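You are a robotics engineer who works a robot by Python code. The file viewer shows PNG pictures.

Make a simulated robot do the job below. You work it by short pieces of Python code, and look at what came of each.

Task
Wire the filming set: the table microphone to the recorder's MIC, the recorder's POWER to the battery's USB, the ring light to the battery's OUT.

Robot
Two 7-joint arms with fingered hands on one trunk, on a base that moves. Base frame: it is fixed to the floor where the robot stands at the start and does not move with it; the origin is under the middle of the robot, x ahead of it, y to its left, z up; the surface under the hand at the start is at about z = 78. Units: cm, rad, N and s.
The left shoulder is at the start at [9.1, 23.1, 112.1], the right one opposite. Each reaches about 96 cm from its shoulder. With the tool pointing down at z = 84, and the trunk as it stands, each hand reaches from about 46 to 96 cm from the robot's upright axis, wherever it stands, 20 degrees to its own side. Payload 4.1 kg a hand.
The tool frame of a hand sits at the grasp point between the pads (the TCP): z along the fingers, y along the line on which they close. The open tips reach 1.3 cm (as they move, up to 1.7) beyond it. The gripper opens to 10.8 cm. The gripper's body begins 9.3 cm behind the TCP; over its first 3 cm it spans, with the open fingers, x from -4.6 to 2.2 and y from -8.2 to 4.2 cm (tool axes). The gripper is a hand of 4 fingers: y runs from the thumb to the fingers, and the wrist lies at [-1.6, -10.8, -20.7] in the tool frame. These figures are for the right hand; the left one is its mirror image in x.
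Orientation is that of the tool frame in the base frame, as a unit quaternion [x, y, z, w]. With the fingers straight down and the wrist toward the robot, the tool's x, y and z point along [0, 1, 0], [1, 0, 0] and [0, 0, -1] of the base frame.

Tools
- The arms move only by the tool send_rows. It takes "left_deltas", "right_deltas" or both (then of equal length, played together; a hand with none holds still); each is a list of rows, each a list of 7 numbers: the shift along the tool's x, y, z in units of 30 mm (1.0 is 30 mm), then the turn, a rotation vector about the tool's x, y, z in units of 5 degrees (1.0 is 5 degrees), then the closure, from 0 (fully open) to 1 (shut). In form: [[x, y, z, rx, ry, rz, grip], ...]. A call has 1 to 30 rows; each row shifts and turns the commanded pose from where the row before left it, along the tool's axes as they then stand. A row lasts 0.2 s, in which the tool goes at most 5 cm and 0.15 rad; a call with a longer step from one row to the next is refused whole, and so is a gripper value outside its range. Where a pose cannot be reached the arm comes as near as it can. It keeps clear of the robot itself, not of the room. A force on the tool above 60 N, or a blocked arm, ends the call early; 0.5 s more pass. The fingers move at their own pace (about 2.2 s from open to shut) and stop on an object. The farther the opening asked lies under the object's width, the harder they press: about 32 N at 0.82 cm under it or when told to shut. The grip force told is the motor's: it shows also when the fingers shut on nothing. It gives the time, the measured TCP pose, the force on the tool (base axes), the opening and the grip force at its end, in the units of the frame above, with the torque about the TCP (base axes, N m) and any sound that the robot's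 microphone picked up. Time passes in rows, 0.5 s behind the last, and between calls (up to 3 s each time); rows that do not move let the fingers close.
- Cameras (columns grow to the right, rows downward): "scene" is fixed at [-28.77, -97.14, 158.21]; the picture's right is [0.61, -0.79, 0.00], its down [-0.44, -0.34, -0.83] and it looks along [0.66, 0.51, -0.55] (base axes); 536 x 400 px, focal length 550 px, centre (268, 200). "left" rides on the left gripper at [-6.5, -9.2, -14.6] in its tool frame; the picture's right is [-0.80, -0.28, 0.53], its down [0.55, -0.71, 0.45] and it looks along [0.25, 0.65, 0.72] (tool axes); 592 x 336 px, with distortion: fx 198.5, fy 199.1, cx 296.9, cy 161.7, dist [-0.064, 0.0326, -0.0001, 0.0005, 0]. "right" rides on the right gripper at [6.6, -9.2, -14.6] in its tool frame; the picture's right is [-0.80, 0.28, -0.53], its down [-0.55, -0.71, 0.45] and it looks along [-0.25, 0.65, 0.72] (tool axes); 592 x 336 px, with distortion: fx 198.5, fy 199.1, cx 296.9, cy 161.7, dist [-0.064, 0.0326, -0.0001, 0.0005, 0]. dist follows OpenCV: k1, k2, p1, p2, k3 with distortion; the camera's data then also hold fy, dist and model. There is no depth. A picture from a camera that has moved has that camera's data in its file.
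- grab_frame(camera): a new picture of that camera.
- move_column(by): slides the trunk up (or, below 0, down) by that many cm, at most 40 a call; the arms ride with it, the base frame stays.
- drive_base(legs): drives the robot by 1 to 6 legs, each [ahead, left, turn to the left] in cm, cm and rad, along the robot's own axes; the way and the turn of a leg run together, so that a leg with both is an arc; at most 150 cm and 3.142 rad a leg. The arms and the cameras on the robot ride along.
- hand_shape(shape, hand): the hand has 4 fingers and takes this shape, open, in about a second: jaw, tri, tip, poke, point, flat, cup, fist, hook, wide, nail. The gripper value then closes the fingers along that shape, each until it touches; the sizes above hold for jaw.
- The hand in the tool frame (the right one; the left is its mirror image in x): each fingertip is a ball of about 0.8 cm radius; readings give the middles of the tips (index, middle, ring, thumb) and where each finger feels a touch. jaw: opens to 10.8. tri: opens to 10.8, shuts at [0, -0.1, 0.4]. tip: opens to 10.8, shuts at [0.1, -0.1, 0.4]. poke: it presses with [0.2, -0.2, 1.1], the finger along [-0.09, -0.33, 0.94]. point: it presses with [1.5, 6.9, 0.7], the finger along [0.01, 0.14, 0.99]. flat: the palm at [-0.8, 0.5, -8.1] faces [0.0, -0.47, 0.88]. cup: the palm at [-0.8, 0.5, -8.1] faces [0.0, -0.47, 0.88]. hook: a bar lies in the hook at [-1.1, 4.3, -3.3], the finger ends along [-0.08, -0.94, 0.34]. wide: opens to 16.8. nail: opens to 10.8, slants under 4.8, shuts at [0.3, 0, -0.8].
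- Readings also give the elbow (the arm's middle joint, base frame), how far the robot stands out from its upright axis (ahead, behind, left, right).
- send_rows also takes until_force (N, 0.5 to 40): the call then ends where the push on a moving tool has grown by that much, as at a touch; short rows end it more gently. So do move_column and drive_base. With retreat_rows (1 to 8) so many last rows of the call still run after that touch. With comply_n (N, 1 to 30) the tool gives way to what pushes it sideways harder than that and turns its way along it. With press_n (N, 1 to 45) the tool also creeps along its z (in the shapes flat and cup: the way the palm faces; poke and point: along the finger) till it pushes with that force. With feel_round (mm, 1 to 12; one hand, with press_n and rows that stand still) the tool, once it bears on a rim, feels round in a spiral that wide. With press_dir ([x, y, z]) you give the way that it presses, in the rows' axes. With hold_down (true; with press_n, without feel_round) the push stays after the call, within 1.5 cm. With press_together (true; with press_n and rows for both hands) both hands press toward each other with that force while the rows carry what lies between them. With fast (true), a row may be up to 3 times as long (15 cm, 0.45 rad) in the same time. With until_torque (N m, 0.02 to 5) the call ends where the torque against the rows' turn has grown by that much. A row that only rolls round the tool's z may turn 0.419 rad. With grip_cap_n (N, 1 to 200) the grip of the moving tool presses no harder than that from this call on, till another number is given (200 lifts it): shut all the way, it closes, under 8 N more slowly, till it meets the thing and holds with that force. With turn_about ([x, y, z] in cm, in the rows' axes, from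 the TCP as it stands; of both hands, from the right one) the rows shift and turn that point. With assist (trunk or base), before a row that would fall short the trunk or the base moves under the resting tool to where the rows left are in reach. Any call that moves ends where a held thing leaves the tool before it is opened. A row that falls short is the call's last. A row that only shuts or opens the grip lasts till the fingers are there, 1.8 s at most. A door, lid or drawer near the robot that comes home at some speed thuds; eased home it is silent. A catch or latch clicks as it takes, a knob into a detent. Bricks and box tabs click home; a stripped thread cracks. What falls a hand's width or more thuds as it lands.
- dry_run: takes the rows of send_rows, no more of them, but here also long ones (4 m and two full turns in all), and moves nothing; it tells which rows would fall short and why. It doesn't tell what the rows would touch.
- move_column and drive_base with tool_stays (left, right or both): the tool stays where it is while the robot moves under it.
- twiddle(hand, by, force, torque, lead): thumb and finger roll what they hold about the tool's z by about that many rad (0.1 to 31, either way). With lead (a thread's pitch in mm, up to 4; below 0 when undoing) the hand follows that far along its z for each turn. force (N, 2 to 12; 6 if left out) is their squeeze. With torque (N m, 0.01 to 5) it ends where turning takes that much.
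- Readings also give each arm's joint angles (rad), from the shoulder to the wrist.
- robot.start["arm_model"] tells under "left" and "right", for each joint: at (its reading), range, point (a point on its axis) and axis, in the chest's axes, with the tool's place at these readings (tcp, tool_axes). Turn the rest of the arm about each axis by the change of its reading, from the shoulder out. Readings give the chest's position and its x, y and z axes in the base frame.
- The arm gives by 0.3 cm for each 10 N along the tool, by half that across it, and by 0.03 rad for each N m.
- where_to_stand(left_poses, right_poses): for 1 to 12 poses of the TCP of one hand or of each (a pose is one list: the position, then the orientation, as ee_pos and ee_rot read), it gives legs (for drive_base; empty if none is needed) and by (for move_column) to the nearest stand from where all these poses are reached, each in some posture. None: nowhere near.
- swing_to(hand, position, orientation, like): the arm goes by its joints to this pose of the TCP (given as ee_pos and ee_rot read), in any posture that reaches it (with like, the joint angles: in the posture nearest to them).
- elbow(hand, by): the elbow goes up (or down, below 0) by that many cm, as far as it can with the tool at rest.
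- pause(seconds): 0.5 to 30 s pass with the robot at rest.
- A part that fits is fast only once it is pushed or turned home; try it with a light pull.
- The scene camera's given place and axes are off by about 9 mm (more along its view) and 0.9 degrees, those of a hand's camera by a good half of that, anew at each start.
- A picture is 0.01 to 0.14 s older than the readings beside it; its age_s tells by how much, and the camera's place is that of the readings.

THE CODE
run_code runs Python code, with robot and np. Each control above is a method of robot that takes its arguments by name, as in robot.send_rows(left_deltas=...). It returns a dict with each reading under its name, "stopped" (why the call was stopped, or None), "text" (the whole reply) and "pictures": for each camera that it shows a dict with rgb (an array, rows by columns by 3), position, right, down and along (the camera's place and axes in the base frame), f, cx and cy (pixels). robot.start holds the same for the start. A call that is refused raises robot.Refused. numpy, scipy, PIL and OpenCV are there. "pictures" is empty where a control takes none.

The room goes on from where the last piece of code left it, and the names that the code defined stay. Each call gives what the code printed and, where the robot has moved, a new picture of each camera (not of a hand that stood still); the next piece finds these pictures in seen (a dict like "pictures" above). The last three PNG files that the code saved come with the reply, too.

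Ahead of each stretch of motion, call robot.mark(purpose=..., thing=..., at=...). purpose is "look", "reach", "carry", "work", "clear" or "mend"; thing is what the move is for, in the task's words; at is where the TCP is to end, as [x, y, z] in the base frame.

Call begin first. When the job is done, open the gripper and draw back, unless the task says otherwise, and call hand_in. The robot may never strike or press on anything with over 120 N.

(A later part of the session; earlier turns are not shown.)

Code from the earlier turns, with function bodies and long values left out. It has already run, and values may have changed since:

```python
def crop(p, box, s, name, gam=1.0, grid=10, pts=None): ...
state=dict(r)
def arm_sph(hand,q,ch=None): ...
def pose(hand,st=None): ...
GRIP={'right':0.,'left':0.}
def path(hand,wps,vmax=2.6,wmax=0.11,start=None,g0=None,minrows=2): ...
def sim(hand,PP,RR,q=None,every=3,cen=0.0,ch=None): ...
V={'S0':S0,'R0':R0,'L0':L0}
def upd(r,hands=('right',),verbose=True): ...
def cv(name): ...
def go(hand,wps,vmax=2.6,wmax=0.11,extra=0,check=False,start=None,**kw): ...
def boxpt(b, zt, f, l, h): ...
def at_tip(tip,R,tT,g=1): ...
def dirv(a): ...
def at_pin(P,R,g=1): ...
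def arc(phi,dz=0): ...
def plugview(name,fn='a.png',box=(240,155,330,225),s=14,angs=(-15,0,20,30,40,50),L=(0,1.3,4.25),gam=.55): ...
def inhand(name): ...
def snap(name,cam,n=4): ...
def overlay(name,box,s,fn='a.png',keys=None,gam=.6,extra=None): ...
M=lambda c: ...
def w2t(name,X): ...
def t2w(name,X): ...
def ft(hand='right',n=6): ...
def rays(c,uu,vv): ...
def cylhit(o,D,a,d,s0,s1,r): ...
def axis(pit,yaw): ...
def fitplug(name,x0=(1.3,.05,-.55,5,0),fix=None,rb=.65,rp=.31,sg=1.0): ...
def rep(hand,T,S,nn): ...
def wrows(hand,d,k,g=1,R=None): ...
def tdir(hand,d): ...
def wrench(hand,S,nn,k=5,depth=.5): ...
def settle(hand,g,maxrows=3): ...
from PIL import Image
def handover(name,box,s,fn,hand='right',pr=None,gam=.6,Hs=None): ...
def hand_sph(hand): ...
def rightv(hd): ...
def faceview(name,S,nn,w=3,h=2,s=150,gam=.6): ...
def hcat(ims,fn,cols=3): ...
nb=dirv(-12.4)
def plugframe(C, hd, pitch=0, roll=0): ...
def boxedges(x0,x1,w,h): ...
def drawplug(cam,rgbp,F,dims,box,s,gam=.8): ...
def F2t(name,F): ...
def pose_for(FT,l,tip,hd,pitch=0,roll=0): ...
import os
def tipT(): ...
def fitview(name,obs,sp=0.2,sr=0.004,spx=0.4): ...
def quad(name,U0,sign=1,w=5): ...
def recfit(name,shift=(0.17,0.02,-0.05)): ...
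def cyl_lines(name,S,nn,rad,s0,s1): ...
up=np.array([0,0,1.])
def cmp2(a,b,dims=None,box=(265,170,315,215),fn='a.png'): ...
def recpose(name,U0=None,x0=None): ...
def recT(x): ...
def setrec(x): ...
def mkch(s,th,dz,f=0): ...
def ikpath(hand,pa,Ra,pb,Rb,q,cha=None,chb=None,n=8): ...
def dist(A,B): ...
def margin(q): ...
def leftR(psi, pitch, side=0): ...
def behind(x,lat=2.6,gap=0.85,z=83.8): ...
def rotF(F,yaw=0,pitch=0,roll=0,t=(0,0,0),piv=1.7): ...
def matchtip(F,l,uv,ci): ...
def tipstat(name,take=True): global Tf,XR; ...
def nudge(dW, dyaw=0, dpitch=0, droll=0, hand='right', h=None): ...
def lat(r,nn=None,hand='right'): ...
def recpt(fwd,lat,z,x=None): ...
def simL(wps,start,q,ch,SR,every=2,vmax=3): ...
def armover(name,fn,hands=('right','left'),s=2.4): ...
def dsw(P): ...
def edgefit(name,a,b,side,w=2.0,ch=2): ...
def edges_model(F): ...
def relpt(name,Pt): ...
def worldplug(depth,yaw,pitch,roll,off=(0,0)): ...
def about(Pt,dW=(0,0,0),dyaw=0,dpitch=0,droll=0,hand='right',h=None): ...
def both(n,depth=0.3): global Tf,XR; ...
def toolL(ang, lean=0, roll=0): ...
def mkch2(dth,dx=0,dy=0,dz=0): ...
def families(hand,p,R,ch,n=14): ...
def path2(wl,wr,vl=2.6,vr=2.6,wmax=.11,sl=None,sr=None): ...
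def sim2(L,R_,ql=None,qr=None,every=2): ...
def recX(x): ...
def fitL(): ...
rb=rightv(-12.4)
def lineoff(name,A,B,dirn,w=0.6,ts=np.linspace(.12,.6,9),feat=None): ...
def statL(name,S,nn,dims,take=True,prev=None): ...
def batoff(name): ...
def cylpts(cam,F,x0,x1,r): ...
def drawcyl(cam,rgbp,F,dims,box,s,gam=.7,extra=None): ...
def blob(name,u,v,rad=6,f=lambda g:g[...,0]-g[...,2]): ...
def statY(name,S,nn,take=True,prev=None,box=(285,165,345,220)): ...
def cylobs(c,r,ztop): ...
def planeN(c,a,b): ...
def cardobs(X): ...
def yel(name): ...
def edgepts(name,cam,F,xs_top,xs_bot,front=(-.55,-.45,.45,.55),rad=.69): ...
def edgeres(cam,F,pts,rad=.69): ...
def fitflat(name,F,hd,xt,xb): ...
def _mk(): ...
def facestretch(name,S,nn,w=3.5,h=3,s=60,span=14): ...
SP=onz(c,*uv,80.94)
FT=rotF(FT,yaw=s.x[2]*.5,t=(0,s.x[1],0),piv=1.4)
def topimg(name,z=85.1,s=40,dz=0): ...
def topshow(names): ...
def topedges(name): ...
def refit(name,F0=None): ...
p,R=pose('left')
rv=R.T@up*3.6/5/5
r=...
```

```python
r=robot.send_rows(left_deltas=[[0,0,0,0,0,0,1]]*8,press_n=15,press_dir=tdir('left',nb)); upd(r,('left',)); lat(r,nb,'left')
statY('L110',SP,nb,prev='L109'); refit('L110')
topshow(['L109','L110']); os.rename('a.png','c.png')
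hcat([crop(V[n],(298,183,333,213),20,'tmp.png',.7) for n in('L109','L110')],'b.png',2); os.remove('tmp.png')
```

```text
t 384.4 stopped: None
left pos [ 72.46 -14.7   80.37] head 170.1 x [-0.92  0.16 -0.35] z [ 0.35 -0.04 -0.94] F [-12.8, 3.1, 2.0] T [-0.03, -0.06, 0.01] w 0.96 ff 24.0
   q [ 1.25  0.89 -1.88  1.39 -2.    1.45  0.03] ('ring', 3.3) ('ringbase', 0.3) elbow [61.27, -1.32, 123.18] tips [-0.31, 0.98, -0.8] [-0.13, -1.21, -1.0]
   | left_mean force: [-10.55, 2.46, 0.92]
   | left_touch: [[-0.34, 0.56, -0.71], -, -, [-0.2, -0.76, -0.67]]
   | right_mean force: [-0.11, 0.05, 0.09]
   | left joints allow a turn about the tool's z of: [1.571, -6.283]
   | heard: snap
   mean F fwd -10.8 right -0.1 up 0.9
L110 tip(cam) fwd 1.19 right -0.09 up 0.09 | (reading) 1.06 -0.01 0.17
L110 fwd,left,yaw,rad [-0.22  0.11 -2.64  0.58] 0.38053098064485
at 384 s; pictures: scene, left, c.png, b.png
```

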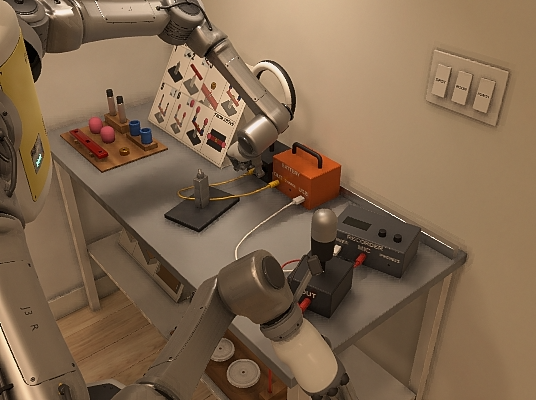

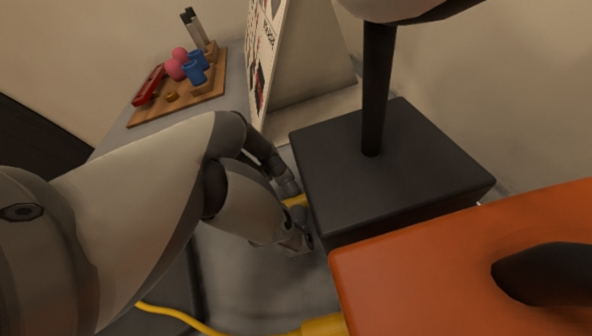

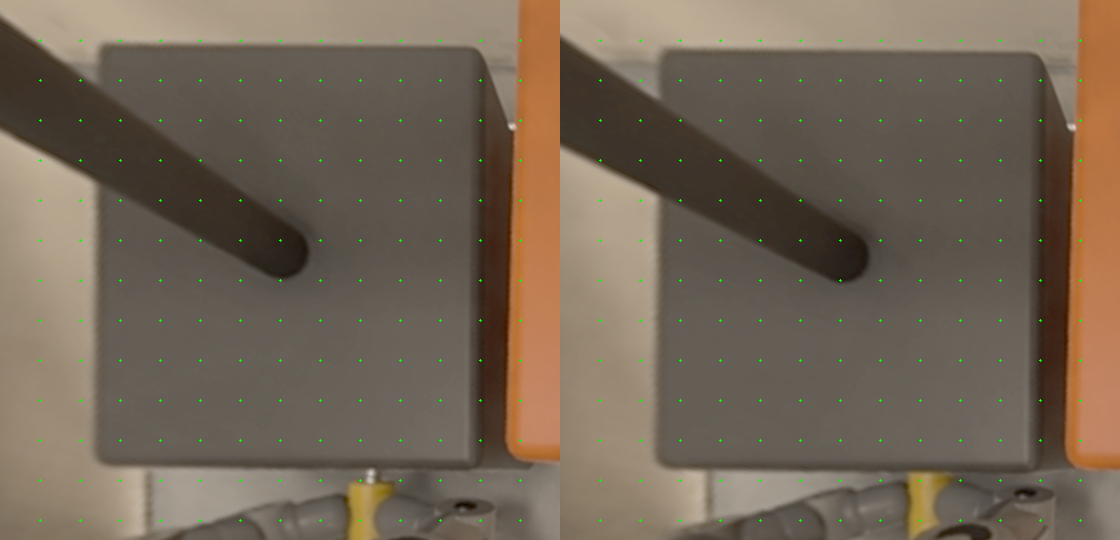

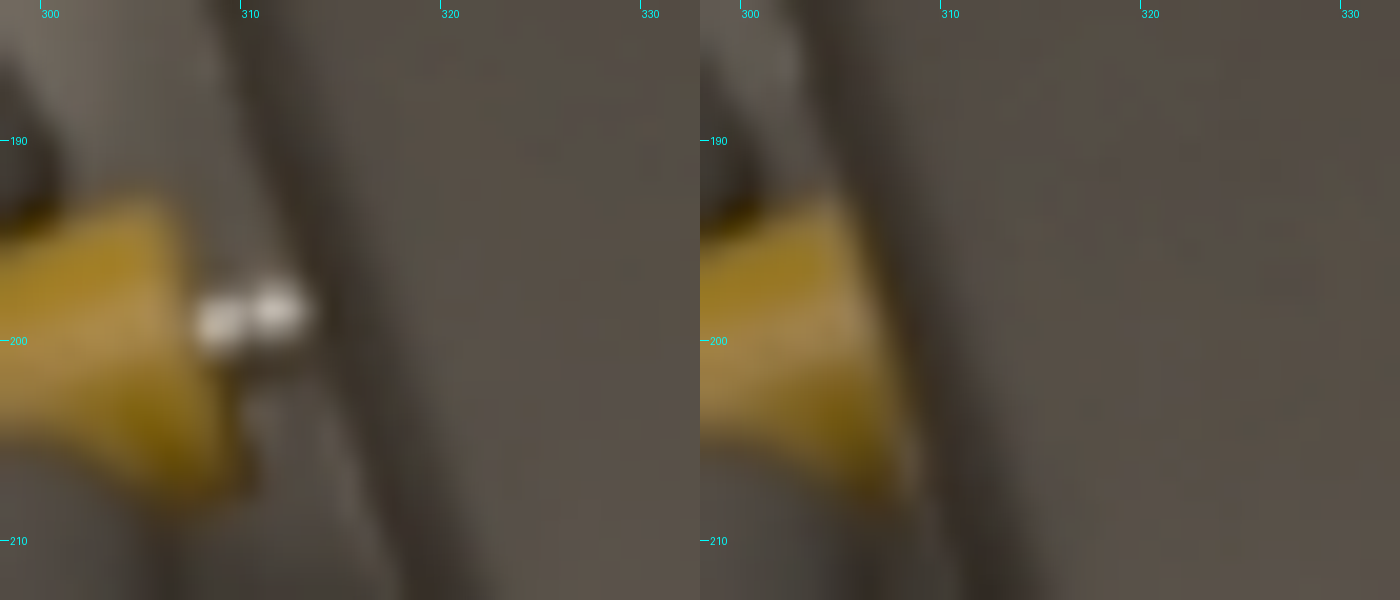

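```python
r=robot.send_rows(left_deltas=wrows('left',-0.12*nb,1)+[[0,0,0,0,0,0,1]]*9,press_n=3,press_dir=tdir('left',-nb)); upd(r,('left',)); lat(r,nb,'left')
statY('L111',SP,nb,prev='L110')
F,T=ft('left',2); print('fwd %.2f right %.2f up %.2f'%(F@nb,F@rb,F[2]))
```

```text
t 386.9 stopped: None
left pos [ 72.48 -14.7   80.25] head 170.1 x [-0.92  0.16 -0.36] z [ 0.35 -0.04 -0.93] F [3.4, -0.8, 1.2] T [0.02, 0.02, -0.01] w 0.87 ff 24.3
   q [ 1.25  0.89 -1.88  1.41 -2.    1.45  0.04] ('ring', 3.4) ('ringbase', 0.5) elbow [61.26, -1.77, 123.53] tips [-0.38, 1.05, -0.83] [-0.13, -1.21, -1.0]
   | left_mean force: [4.13, -1.24, 1.7]
   | left_touch: [[-0.33, 0.63, -0.69], -, -, [-0.21, -0.7, -0.68]]
   | right_mean force: [0.01, -0.06, -0.14]
   | left joints allow a turn about the tool's z of: [1.571, -6.283]
   mean F fwd 4.3 right 0.3 up 1.7
L111 tip(cam) fwd 0.95 right -0.20 up 0.22 | (reading) 1.08 -0.01 0.05
F [ 2.77 -0.89  1.69] T(Ncm) [ 0.  1. -1.] touch [[[-0.27, 0.65, -0.72], None, None, [-0.11, -0.72, -0.72]], [[-0.29, 0.58, -0.69], None, None, [-0.21, -0.69, -0.63]]]
fwd 2.90 right 0.27 up 1.69
at 388 s; pictures: scene, a.png
```

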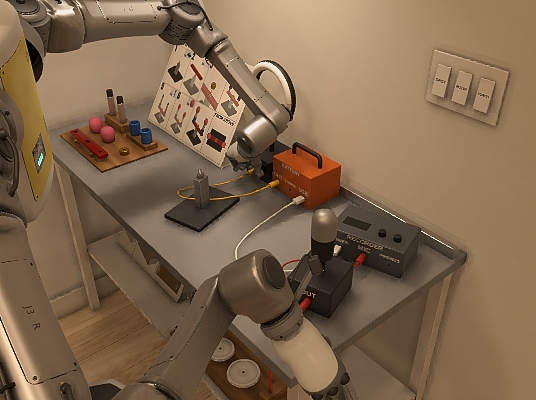

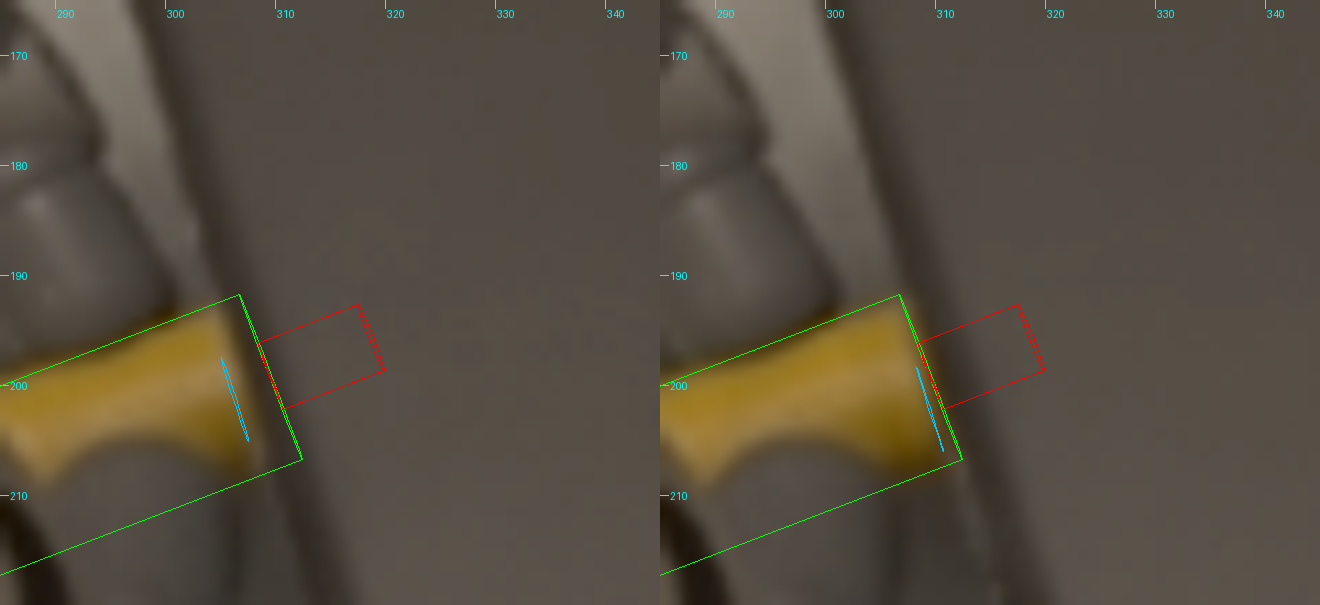

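```python
r=robot.send_rows(left_deltas=wrows('left',0.1*nb+0.05*up,1)+[[0,0,0,0,0,0,1]]*5,press_n=8,press_dir=tdir('left',nb)); upd(r,('left',)); lat(r,nb,'left')
robot.mark(purpose='clear',thing="ring light's lead in the ring light's POWER",at=[56.0,-26.0,98.0])
r=robot.send_rows(left_deltas=wrows('left',-0.3*nb,1,g=1)+[[0,0,0,0,0,0,0.72]]*2); upd(r,('left',)); GRIP['left']=0.72
snap('L112','left',4); crop(V['L112'],(260,160,350,240),11,'b.png',.7)
p,R=pose('left')
wpsE=[(p-1.0*nb+[0,0,3.2],R,0.72),(np.array([67.5,-16,89.0]),R,0.6),(np.array([62,-21,95.0]),toolL(-14,21,-1),0.4),(np.array([55,-26,98.0]),toolL(-20,21,-1),0.3)]
rows,PP,RR=path('left',wpsE,2.4,0.11); q=sim('left',PP,RR,every=1)
SR=np.vstack(arm_sph('right',state['right_joint angles'])); print('arms',dist(np.vstack(arm_sph('left',q)),SR))
print(robot.dry_run(left_deltas=rows)['text'][:100])
```

```text
t 389.6 stopped: None
left pos [ 72.48 -14.72  80.48] head 170.1 x [-0.92  0.16 -0.35] z [ 0.35 -0.04 -0.94] F [-8.6, 0.9, 0.0] T [0.01, -0.06, -0.04] w 0.88 ff 23.5
   q [ 1.25  0.89 -1.88  1.4  -2.    1.45  0.03] ('ring', 3.4) ('ringbase', 0.4) elbow [61.26, -1.77, 123.53] tips [-0.29, 1.09, -0.78] [-0.13, -1.21, -1.0]
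   | left_mean force: [-8.1, 0.82, 0.65]
   | left_touch: [[-0.19, 0.56, -0.66], -, -, [-0.18, -0.67, -0.79]]
   | right_mean force: [-0.16, 0.08, 0.2]
   | left joints allow a turn about the tool's z of: [1.571, -6.283]
   mean F fwd -8.1 right 0.9 up 0.7
t 391.4 stopped: None
left pos [ 72.44 -14.69  80.45] head 170.0 x [-0.92  0.16 -0.36] z [ 0.35 -0.04 -0.93] F [-0.3, -1.3, 0.1] T [-0.01, 0.01, 0.04] w 3.25 ff 0.1
   q [ 1.25  0.89 -1.88  1.41 -2.    1.45  0.04] ('ring', 3.4) ('ringbase', 0.5) elbow [61.26, -1.77, 123.53] tips [-0.05, 2.36, -0.74] [-0.01, -2.43, -1.01]
   | left_mean force: [0.27, 0.33, -0.4]
   | right_mean force: [0.01, -0.22, -0.14]
   | left joints allow a turn about the tool's z of: [1.571, -6.283]
1 [ 72.4 -14.6  80.8] [ 1.26  0.89 -1.88  1.41 -2.    1.46  0.04] 0.0 ('ring', 3.5) ('ringbase', 0.4) [ 62.  -1. 124.]
2 [ 72.1 -14.5  82. ] [ 1.28  0.91 -1.88  1.45 -1.99  1.48  0.04] 0.02 ('ring', 3.8) ('ringbase', 0.8) [ 62.  -1. 124.]
3 [ 71.4 -14.5  83.8] [ 1.31  0.94 -1.88  1.5  -1.98  1.51  0.06] 0.0 ('ring', 4.5) ('ringbase', 1.5) [ 62.  -0. 126.]
4 [ 70.4 -14.7  85.5] [ 1.34  0.95 -1.87  1.56 -1.97  1.54  0.08] 0.0 ('ring', 5.4) ('ringbase', 2.8) [ 62.  -0. 127.]
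5 [ 69.2 -15.2  87. ] [ 1.36  0.96 -1.87  1.61 -1.95  1.57  0.11] 0.0 ('ring', 6.5) ('bat', 3.8) [ 62.  -0. 128.]
6 [ 67.9 -15.8  88.5] [ 1.38  0.96 -1.86  1.66 -1.93  1.6   0.14] 0.0 ('ring', 7.6) ('bat', 4.9) [ 62.  -0. 129.]
7 [ 66.8 -16.5  89.9] [ 1.41  0.96 -1.85  1.7  -1.92  1.63  0.16] 0.0 ('ring', 8.8) ('bat', 6.4) [ 62.  -1. 129.]
8 [ 65.7 -17.4  91.3] [ 1.43  0.96 -1.84  1.73 -1.9   1.66  0.17] 0.0 ('ring', 10.0) ('post', 7.6) [ 62.  -1. 130.]
9 [ 64.6 -18.5  92.6] [ 1.46  0.94 -1.83  1.76 -1.88  1.69  0.18] 0.0 ('ring', 11.3) ('post', 7.6) [ 62.  -2. 131.]
10 [ 63.5 -19.7  93.8] [ 1.48  0.93 -1.82  1.78 -1.86  1.71  0.2 ] 0.0 ('ring', 12.8) ('post', 7.9) [ 62.  -3. 131.]
11 [ 62.2 -20.8  94.8] [ 1.5   0.9  -1.81  1.8  -1.85  1.74  0.22] 0.0 ('ring', 14.1) ('post', 8.3) [ 62.  -4. 132.]
12 [ 60.9 -21.9  95.7] [ 1.51  0.88 -1.8   1.82 -1.83  1.76  0.23] 0.0 ('ring', 15.4) ('post', 8.9) [ 61.  -5. 132.]
13 [ 59.5 -22.9  96.4] [ 1.53  0.85 -1.78  1.84 -1.82  1.78  0.25] 0.0 ('ring', 16.6) ('post', 9.5) [ 61.  -6. 132.]
14 [ 57.9 -24.   97.1] [ 1.54  0.82 -1.77  1.86 -1.8   1.8   0.27] 0.0 ('ring', 17.8) ('post', 10.4) [ 61.  -7. 132.]
15 [ 56.3 -25.1  97.7] [ 1.55  0.79 -1.76  1.87 -1.78  1.81  0.3 ] 0.0 ('ring', 18.8) ('post', 11.3) [ 60.  -9. 133.]
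16 [ 55.3 -25.8  97.9] [ 1.56  0.76 -1.75  1.88 -1.77  1.82  0.31] 0.02 ('ring', 18.8) ('post', 11.9) [ 60. -10. 133.]
17 [ 55. -26.  98.] [ 1.56  0.76 -1.75  1.88 -1.77  1.83  0.32] 0.0 ('ring', 18.8) ('post', 12.2) [ 60. -10. 133.]
arms 27.75525588943731
every row is in reach
left fingertips at the last pose, as now bent (base frame): [[55.8, -23.9, 98.
at 391 s; pictures: scene, left, b.png
```

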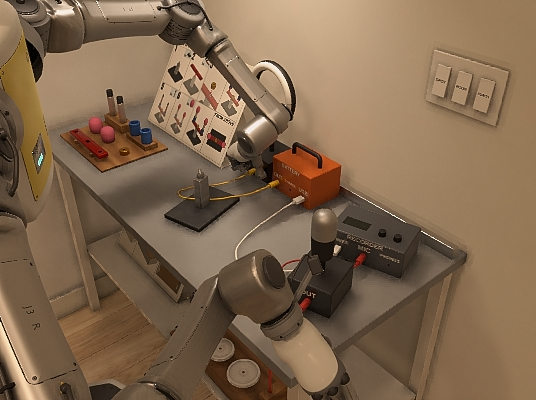

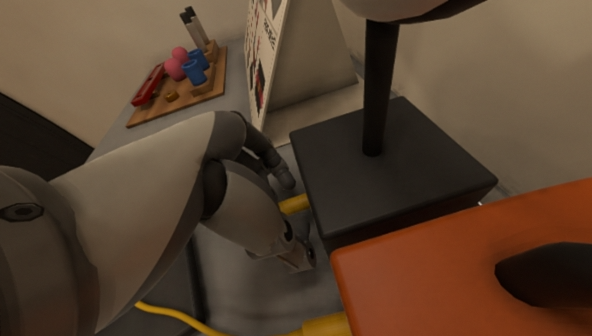

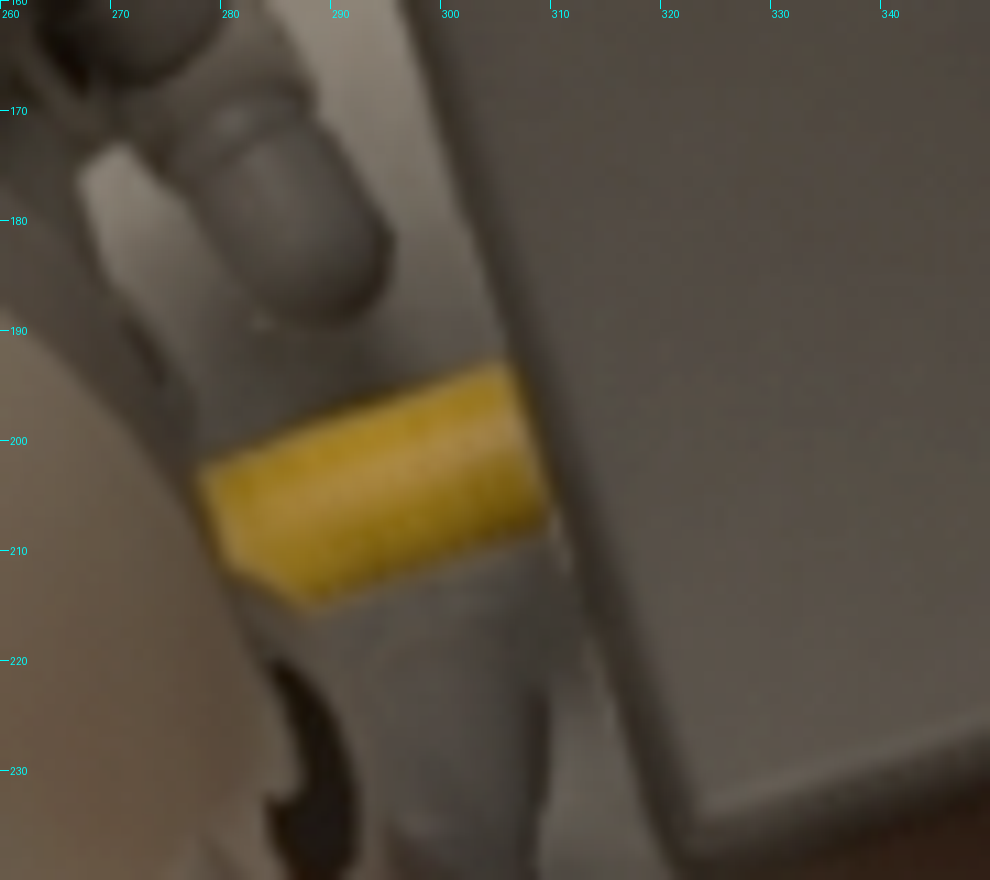

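```python
wpsE=[(p-1.0*nb+[0,0,3.2],R,0.72),(np.array([67.5,-16,89.0]),R,0.66),(np.array([62,-21,95.0]),toolL(-14,21,-1),0.3),(np.array([55,-26,98.0]),toolL(-20,21,-1),0.0)]
rows,PP,RR=path('left',wpsE,2.4,0.11)
gR=np.linspace(0.76,0.0,len(rows))
r=robot.send_rows(left_deltas=rows,right_deltas=[[0,0,0,0,0,0,float(g)] for g in gR]); upd(r,('left','right')); GRIP['left']=GRIP['right']=0.0
snap('L113','left',10); snap('S113','scene',10); snap('R113','right',10)
crop(V['S113'],(150,120,440,340),5,'a.png',.65)
crop(V['L113'],(200,60,592,336),4,'b.png',.65)
crop(V['R113'],(0,0,592,336),2,'c.png',.65,grid=50)
```

```text
t 395.4 stopped: None
left pos [ 55.36 -26.06  97.97] head 159.9 x [-0.88  0.32 -0.36] z [ 0.35 -0.11 -0.93] F [-0.7, 0.1, -0.5] T [-0.01, 0.01, 0.02] w 10.44 ff 0.1
   q [ 1.63  0.75 -1.84  1.89 -1.73  1.75  0.34] ('mic', 19.6) ('post', 12.1) elbow [59.55, -11.02, 134.77] tips [0.03, 5.99, 0.3] [0.69, -6.07, 0.22]
right pos [ 22.1  -73.04  86.73] head -32.1 x [ 0.75 -0.47  0.47] z [ 0.47 -0.11 -0.87] F [-0.2, 0.6, -0.4] T [0.0, -0.03, 0.03] w 10.13 ff 0.0
   q [ 0.35  1.04 -0.93  2.16  0.21 -1.6   2.67] ('table', 19.9) ('micbase', 18.4) elbow [-17.64, -65.77, 108.33] tips [-0.01, 6.1, 0.33] [-0.71, -6.09, 0.28]
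   | left joints allow a turn about the tool's z of: [1.92, -2.967]
   | right joints allow a turn about the tool's z of: [0.698, -1.571]
at 410 s; pictures: scene, right, left, a.png, b.png, c.png
```

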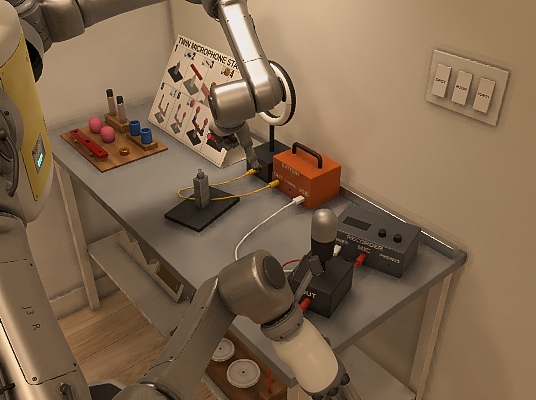

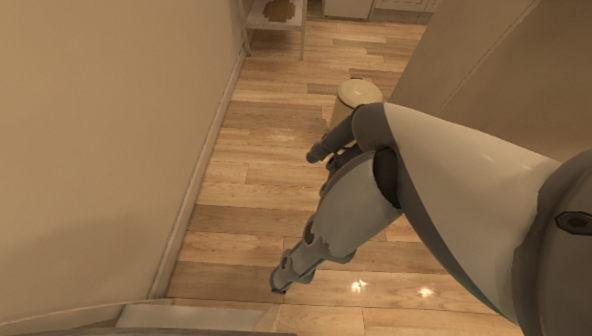

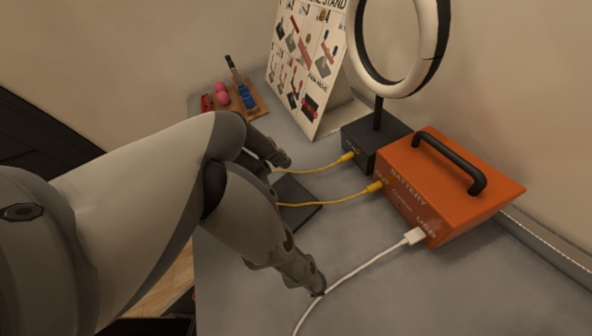

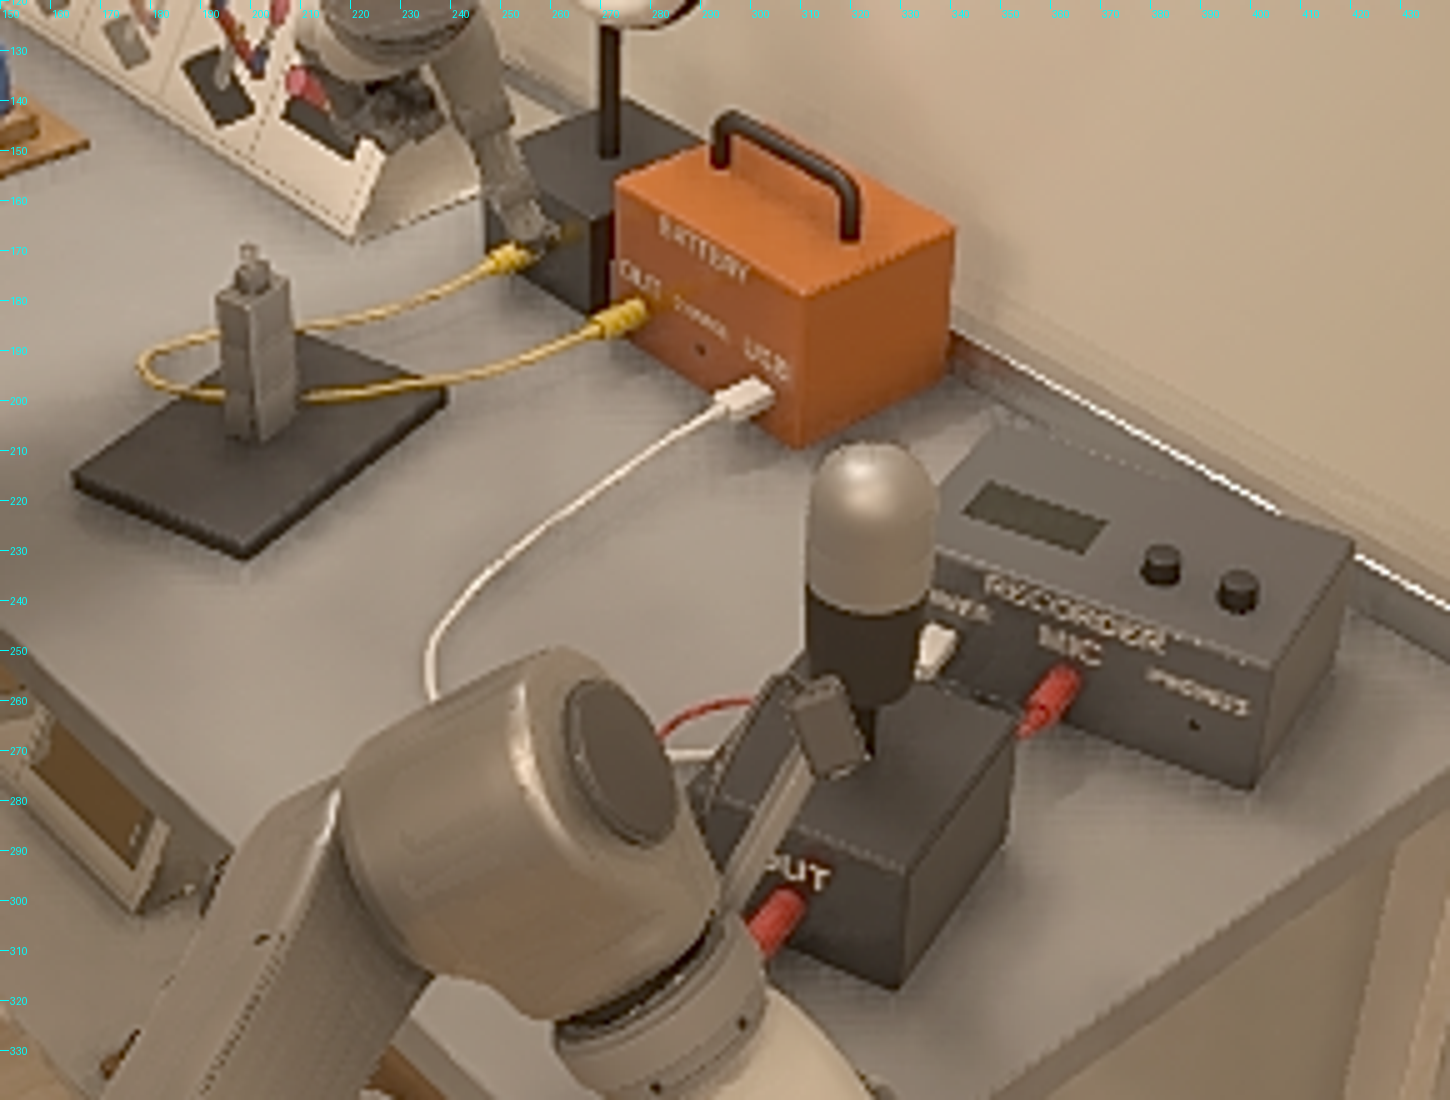

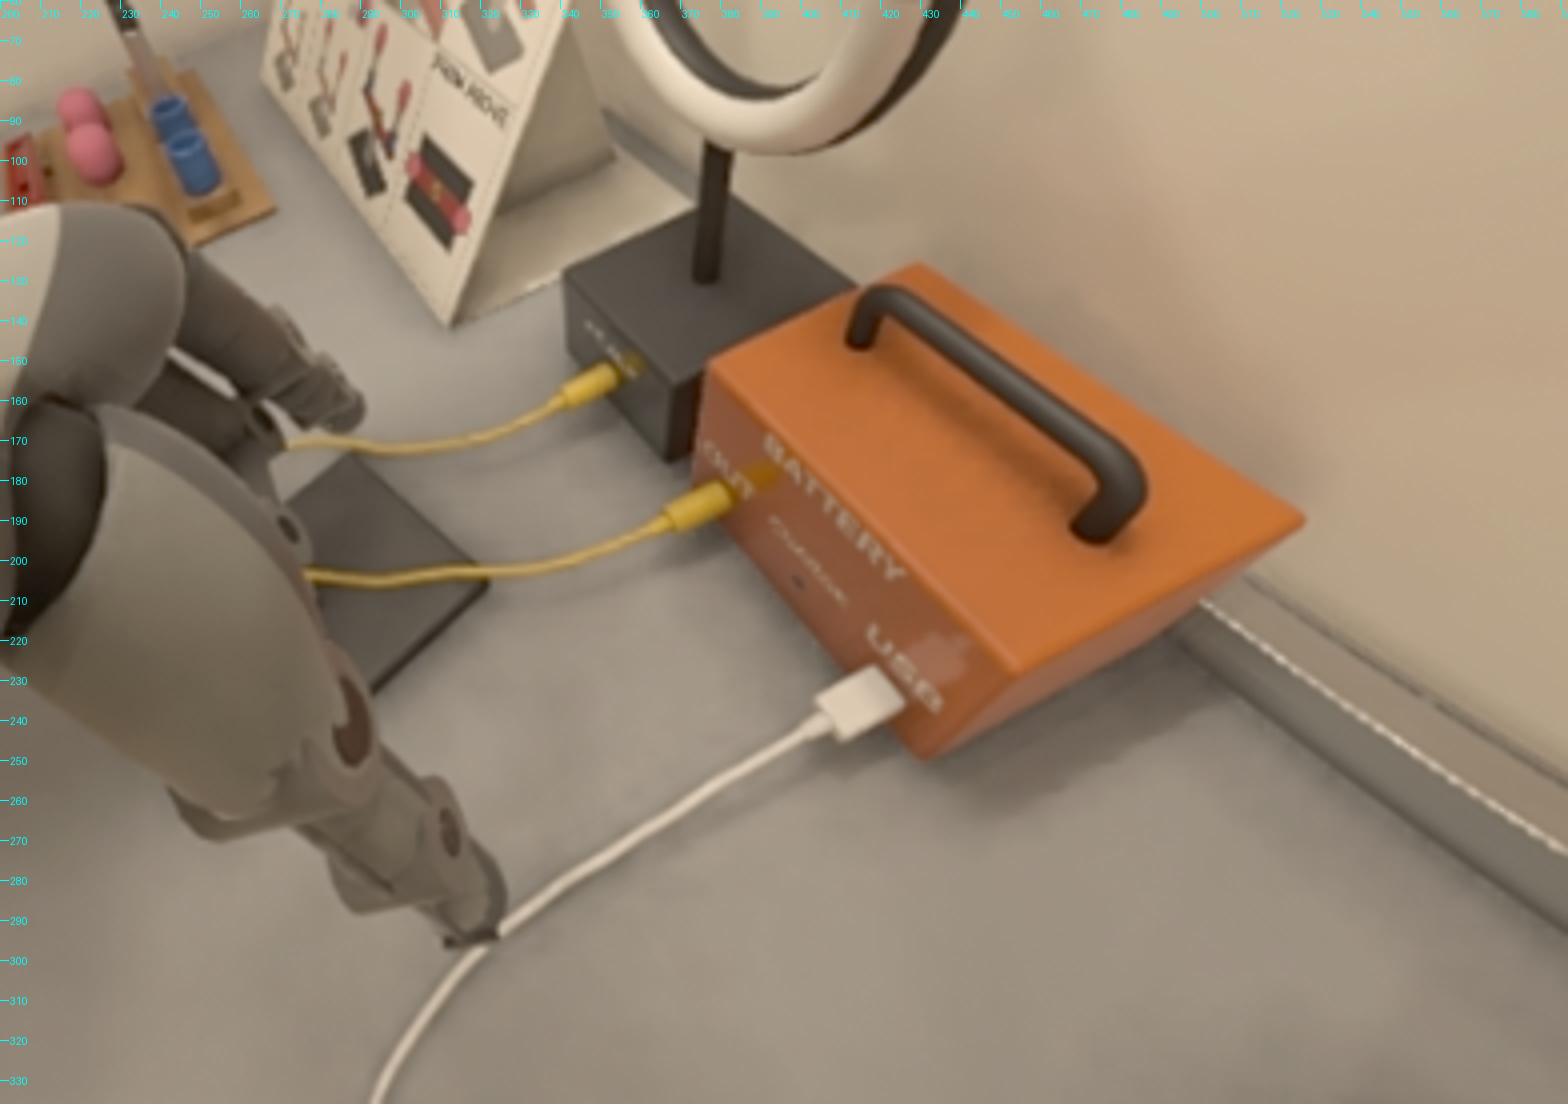

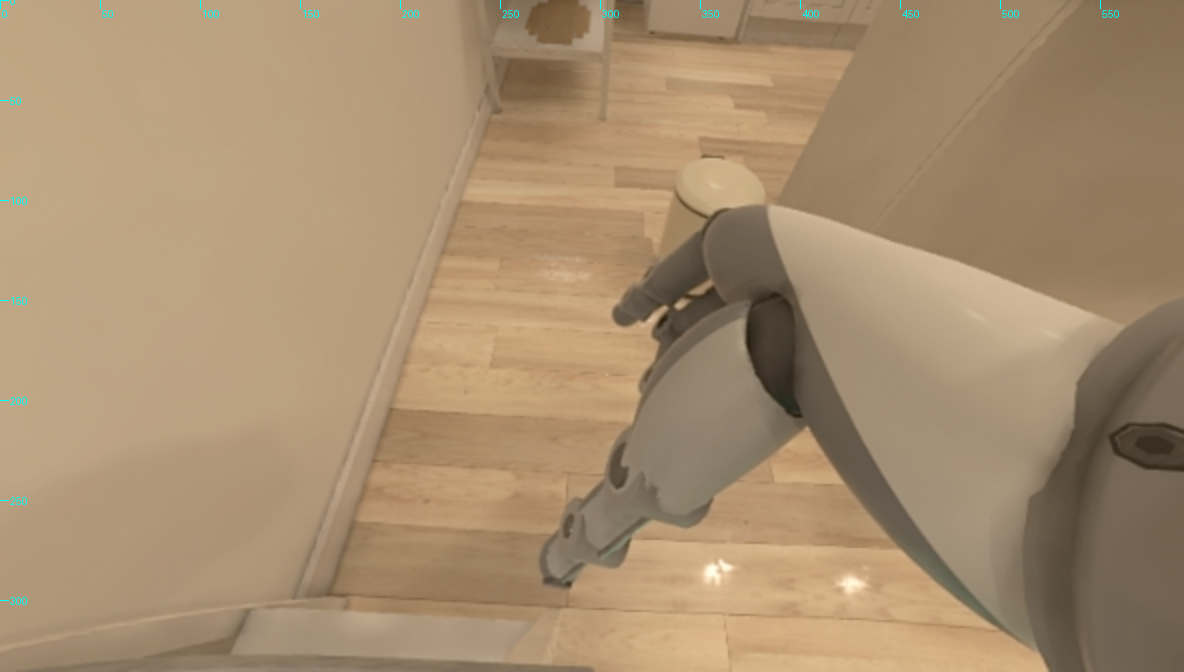

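```python
hcat([crop(V[n],(0,0,536,400),2,'tmp.png',.7,grid=0) for n in('S1','S113')],'a.png',2)
hcat([crop(V[n],(290,235,380,320),9,'tmp.png',.6,grid=0) for n in('S71','S113')],'b.png',2)
hcat([crop(V['L113'],b,13,'tmp.png',.65,grid=0) for b in((330,135,370,175),(358,165,398,205),(398,215,438,255))],'c.png',3); os.remove('tmp.png')
```

```text
at 410 s; pictures: b.png, c.png
```

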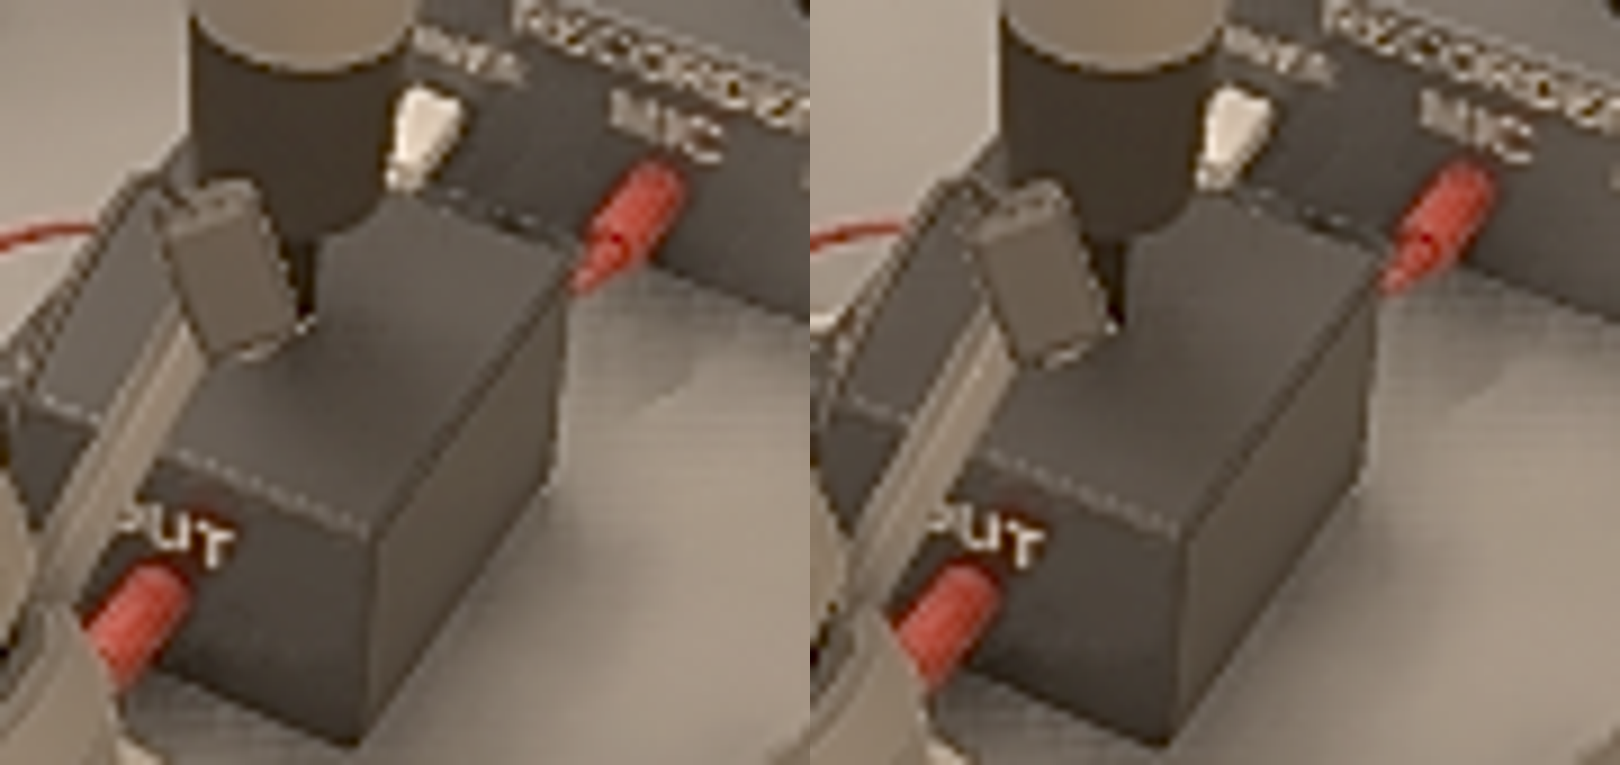

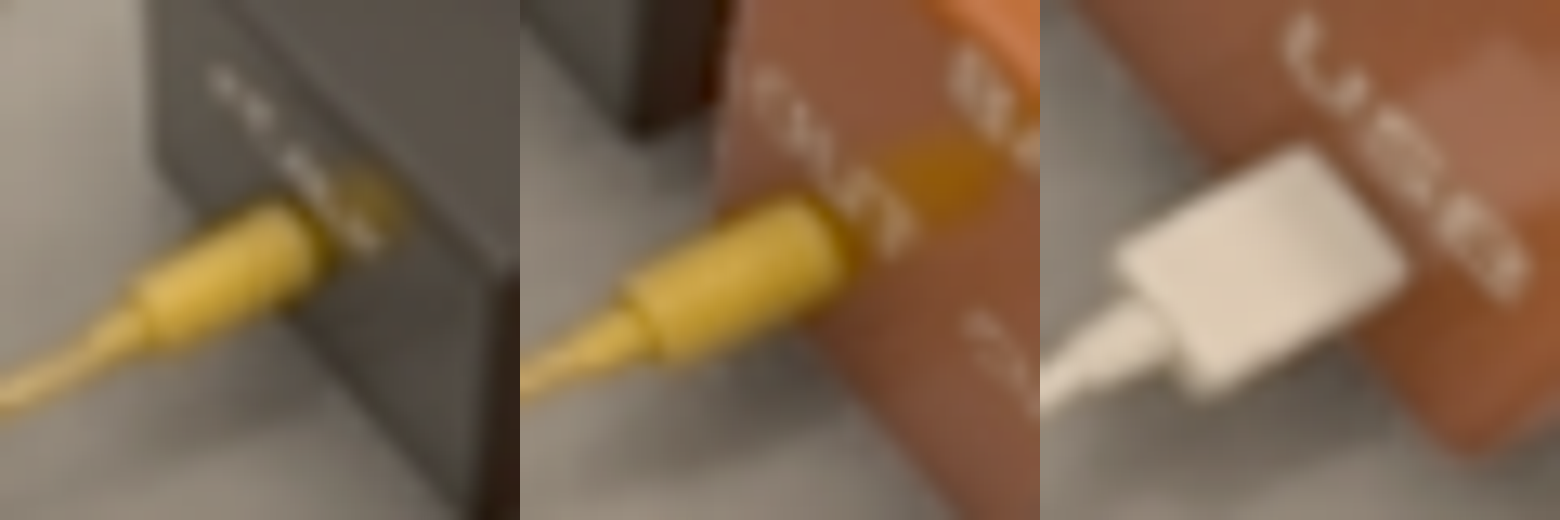

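```python
hcat([Image.fromarray((255*(V[n]['rgb']/255.)**.7).astype(np.uint8)).crop((40,20,536,340)).resize((992,640),Image.BICUBIC) for n in('S1','S113')],'d.png',1)
```

```text
at 410 s; pictures: d.png
```

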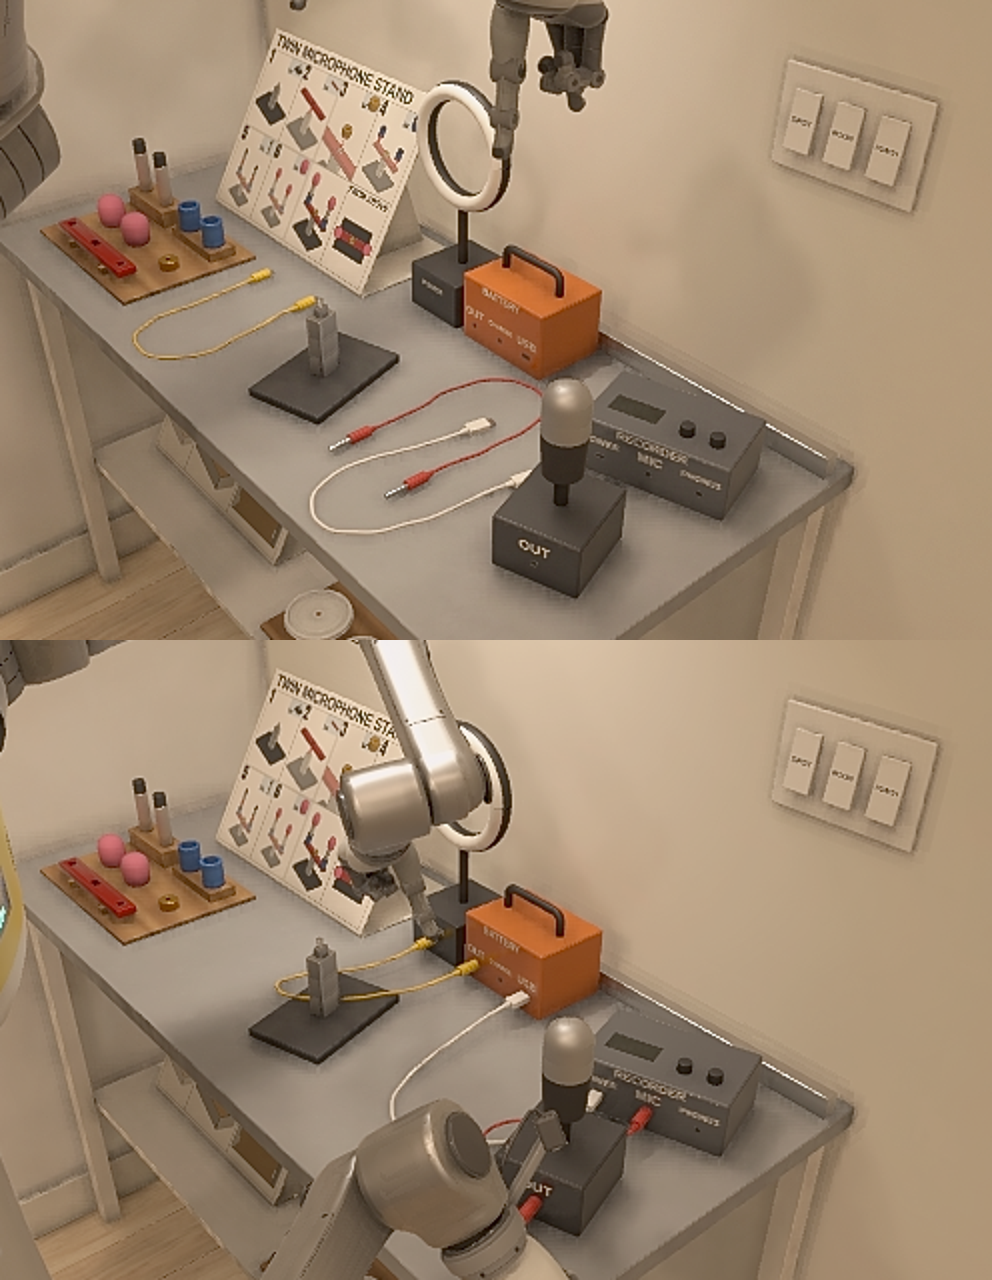

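Request:
hand_in()

```text
Handed in.
```

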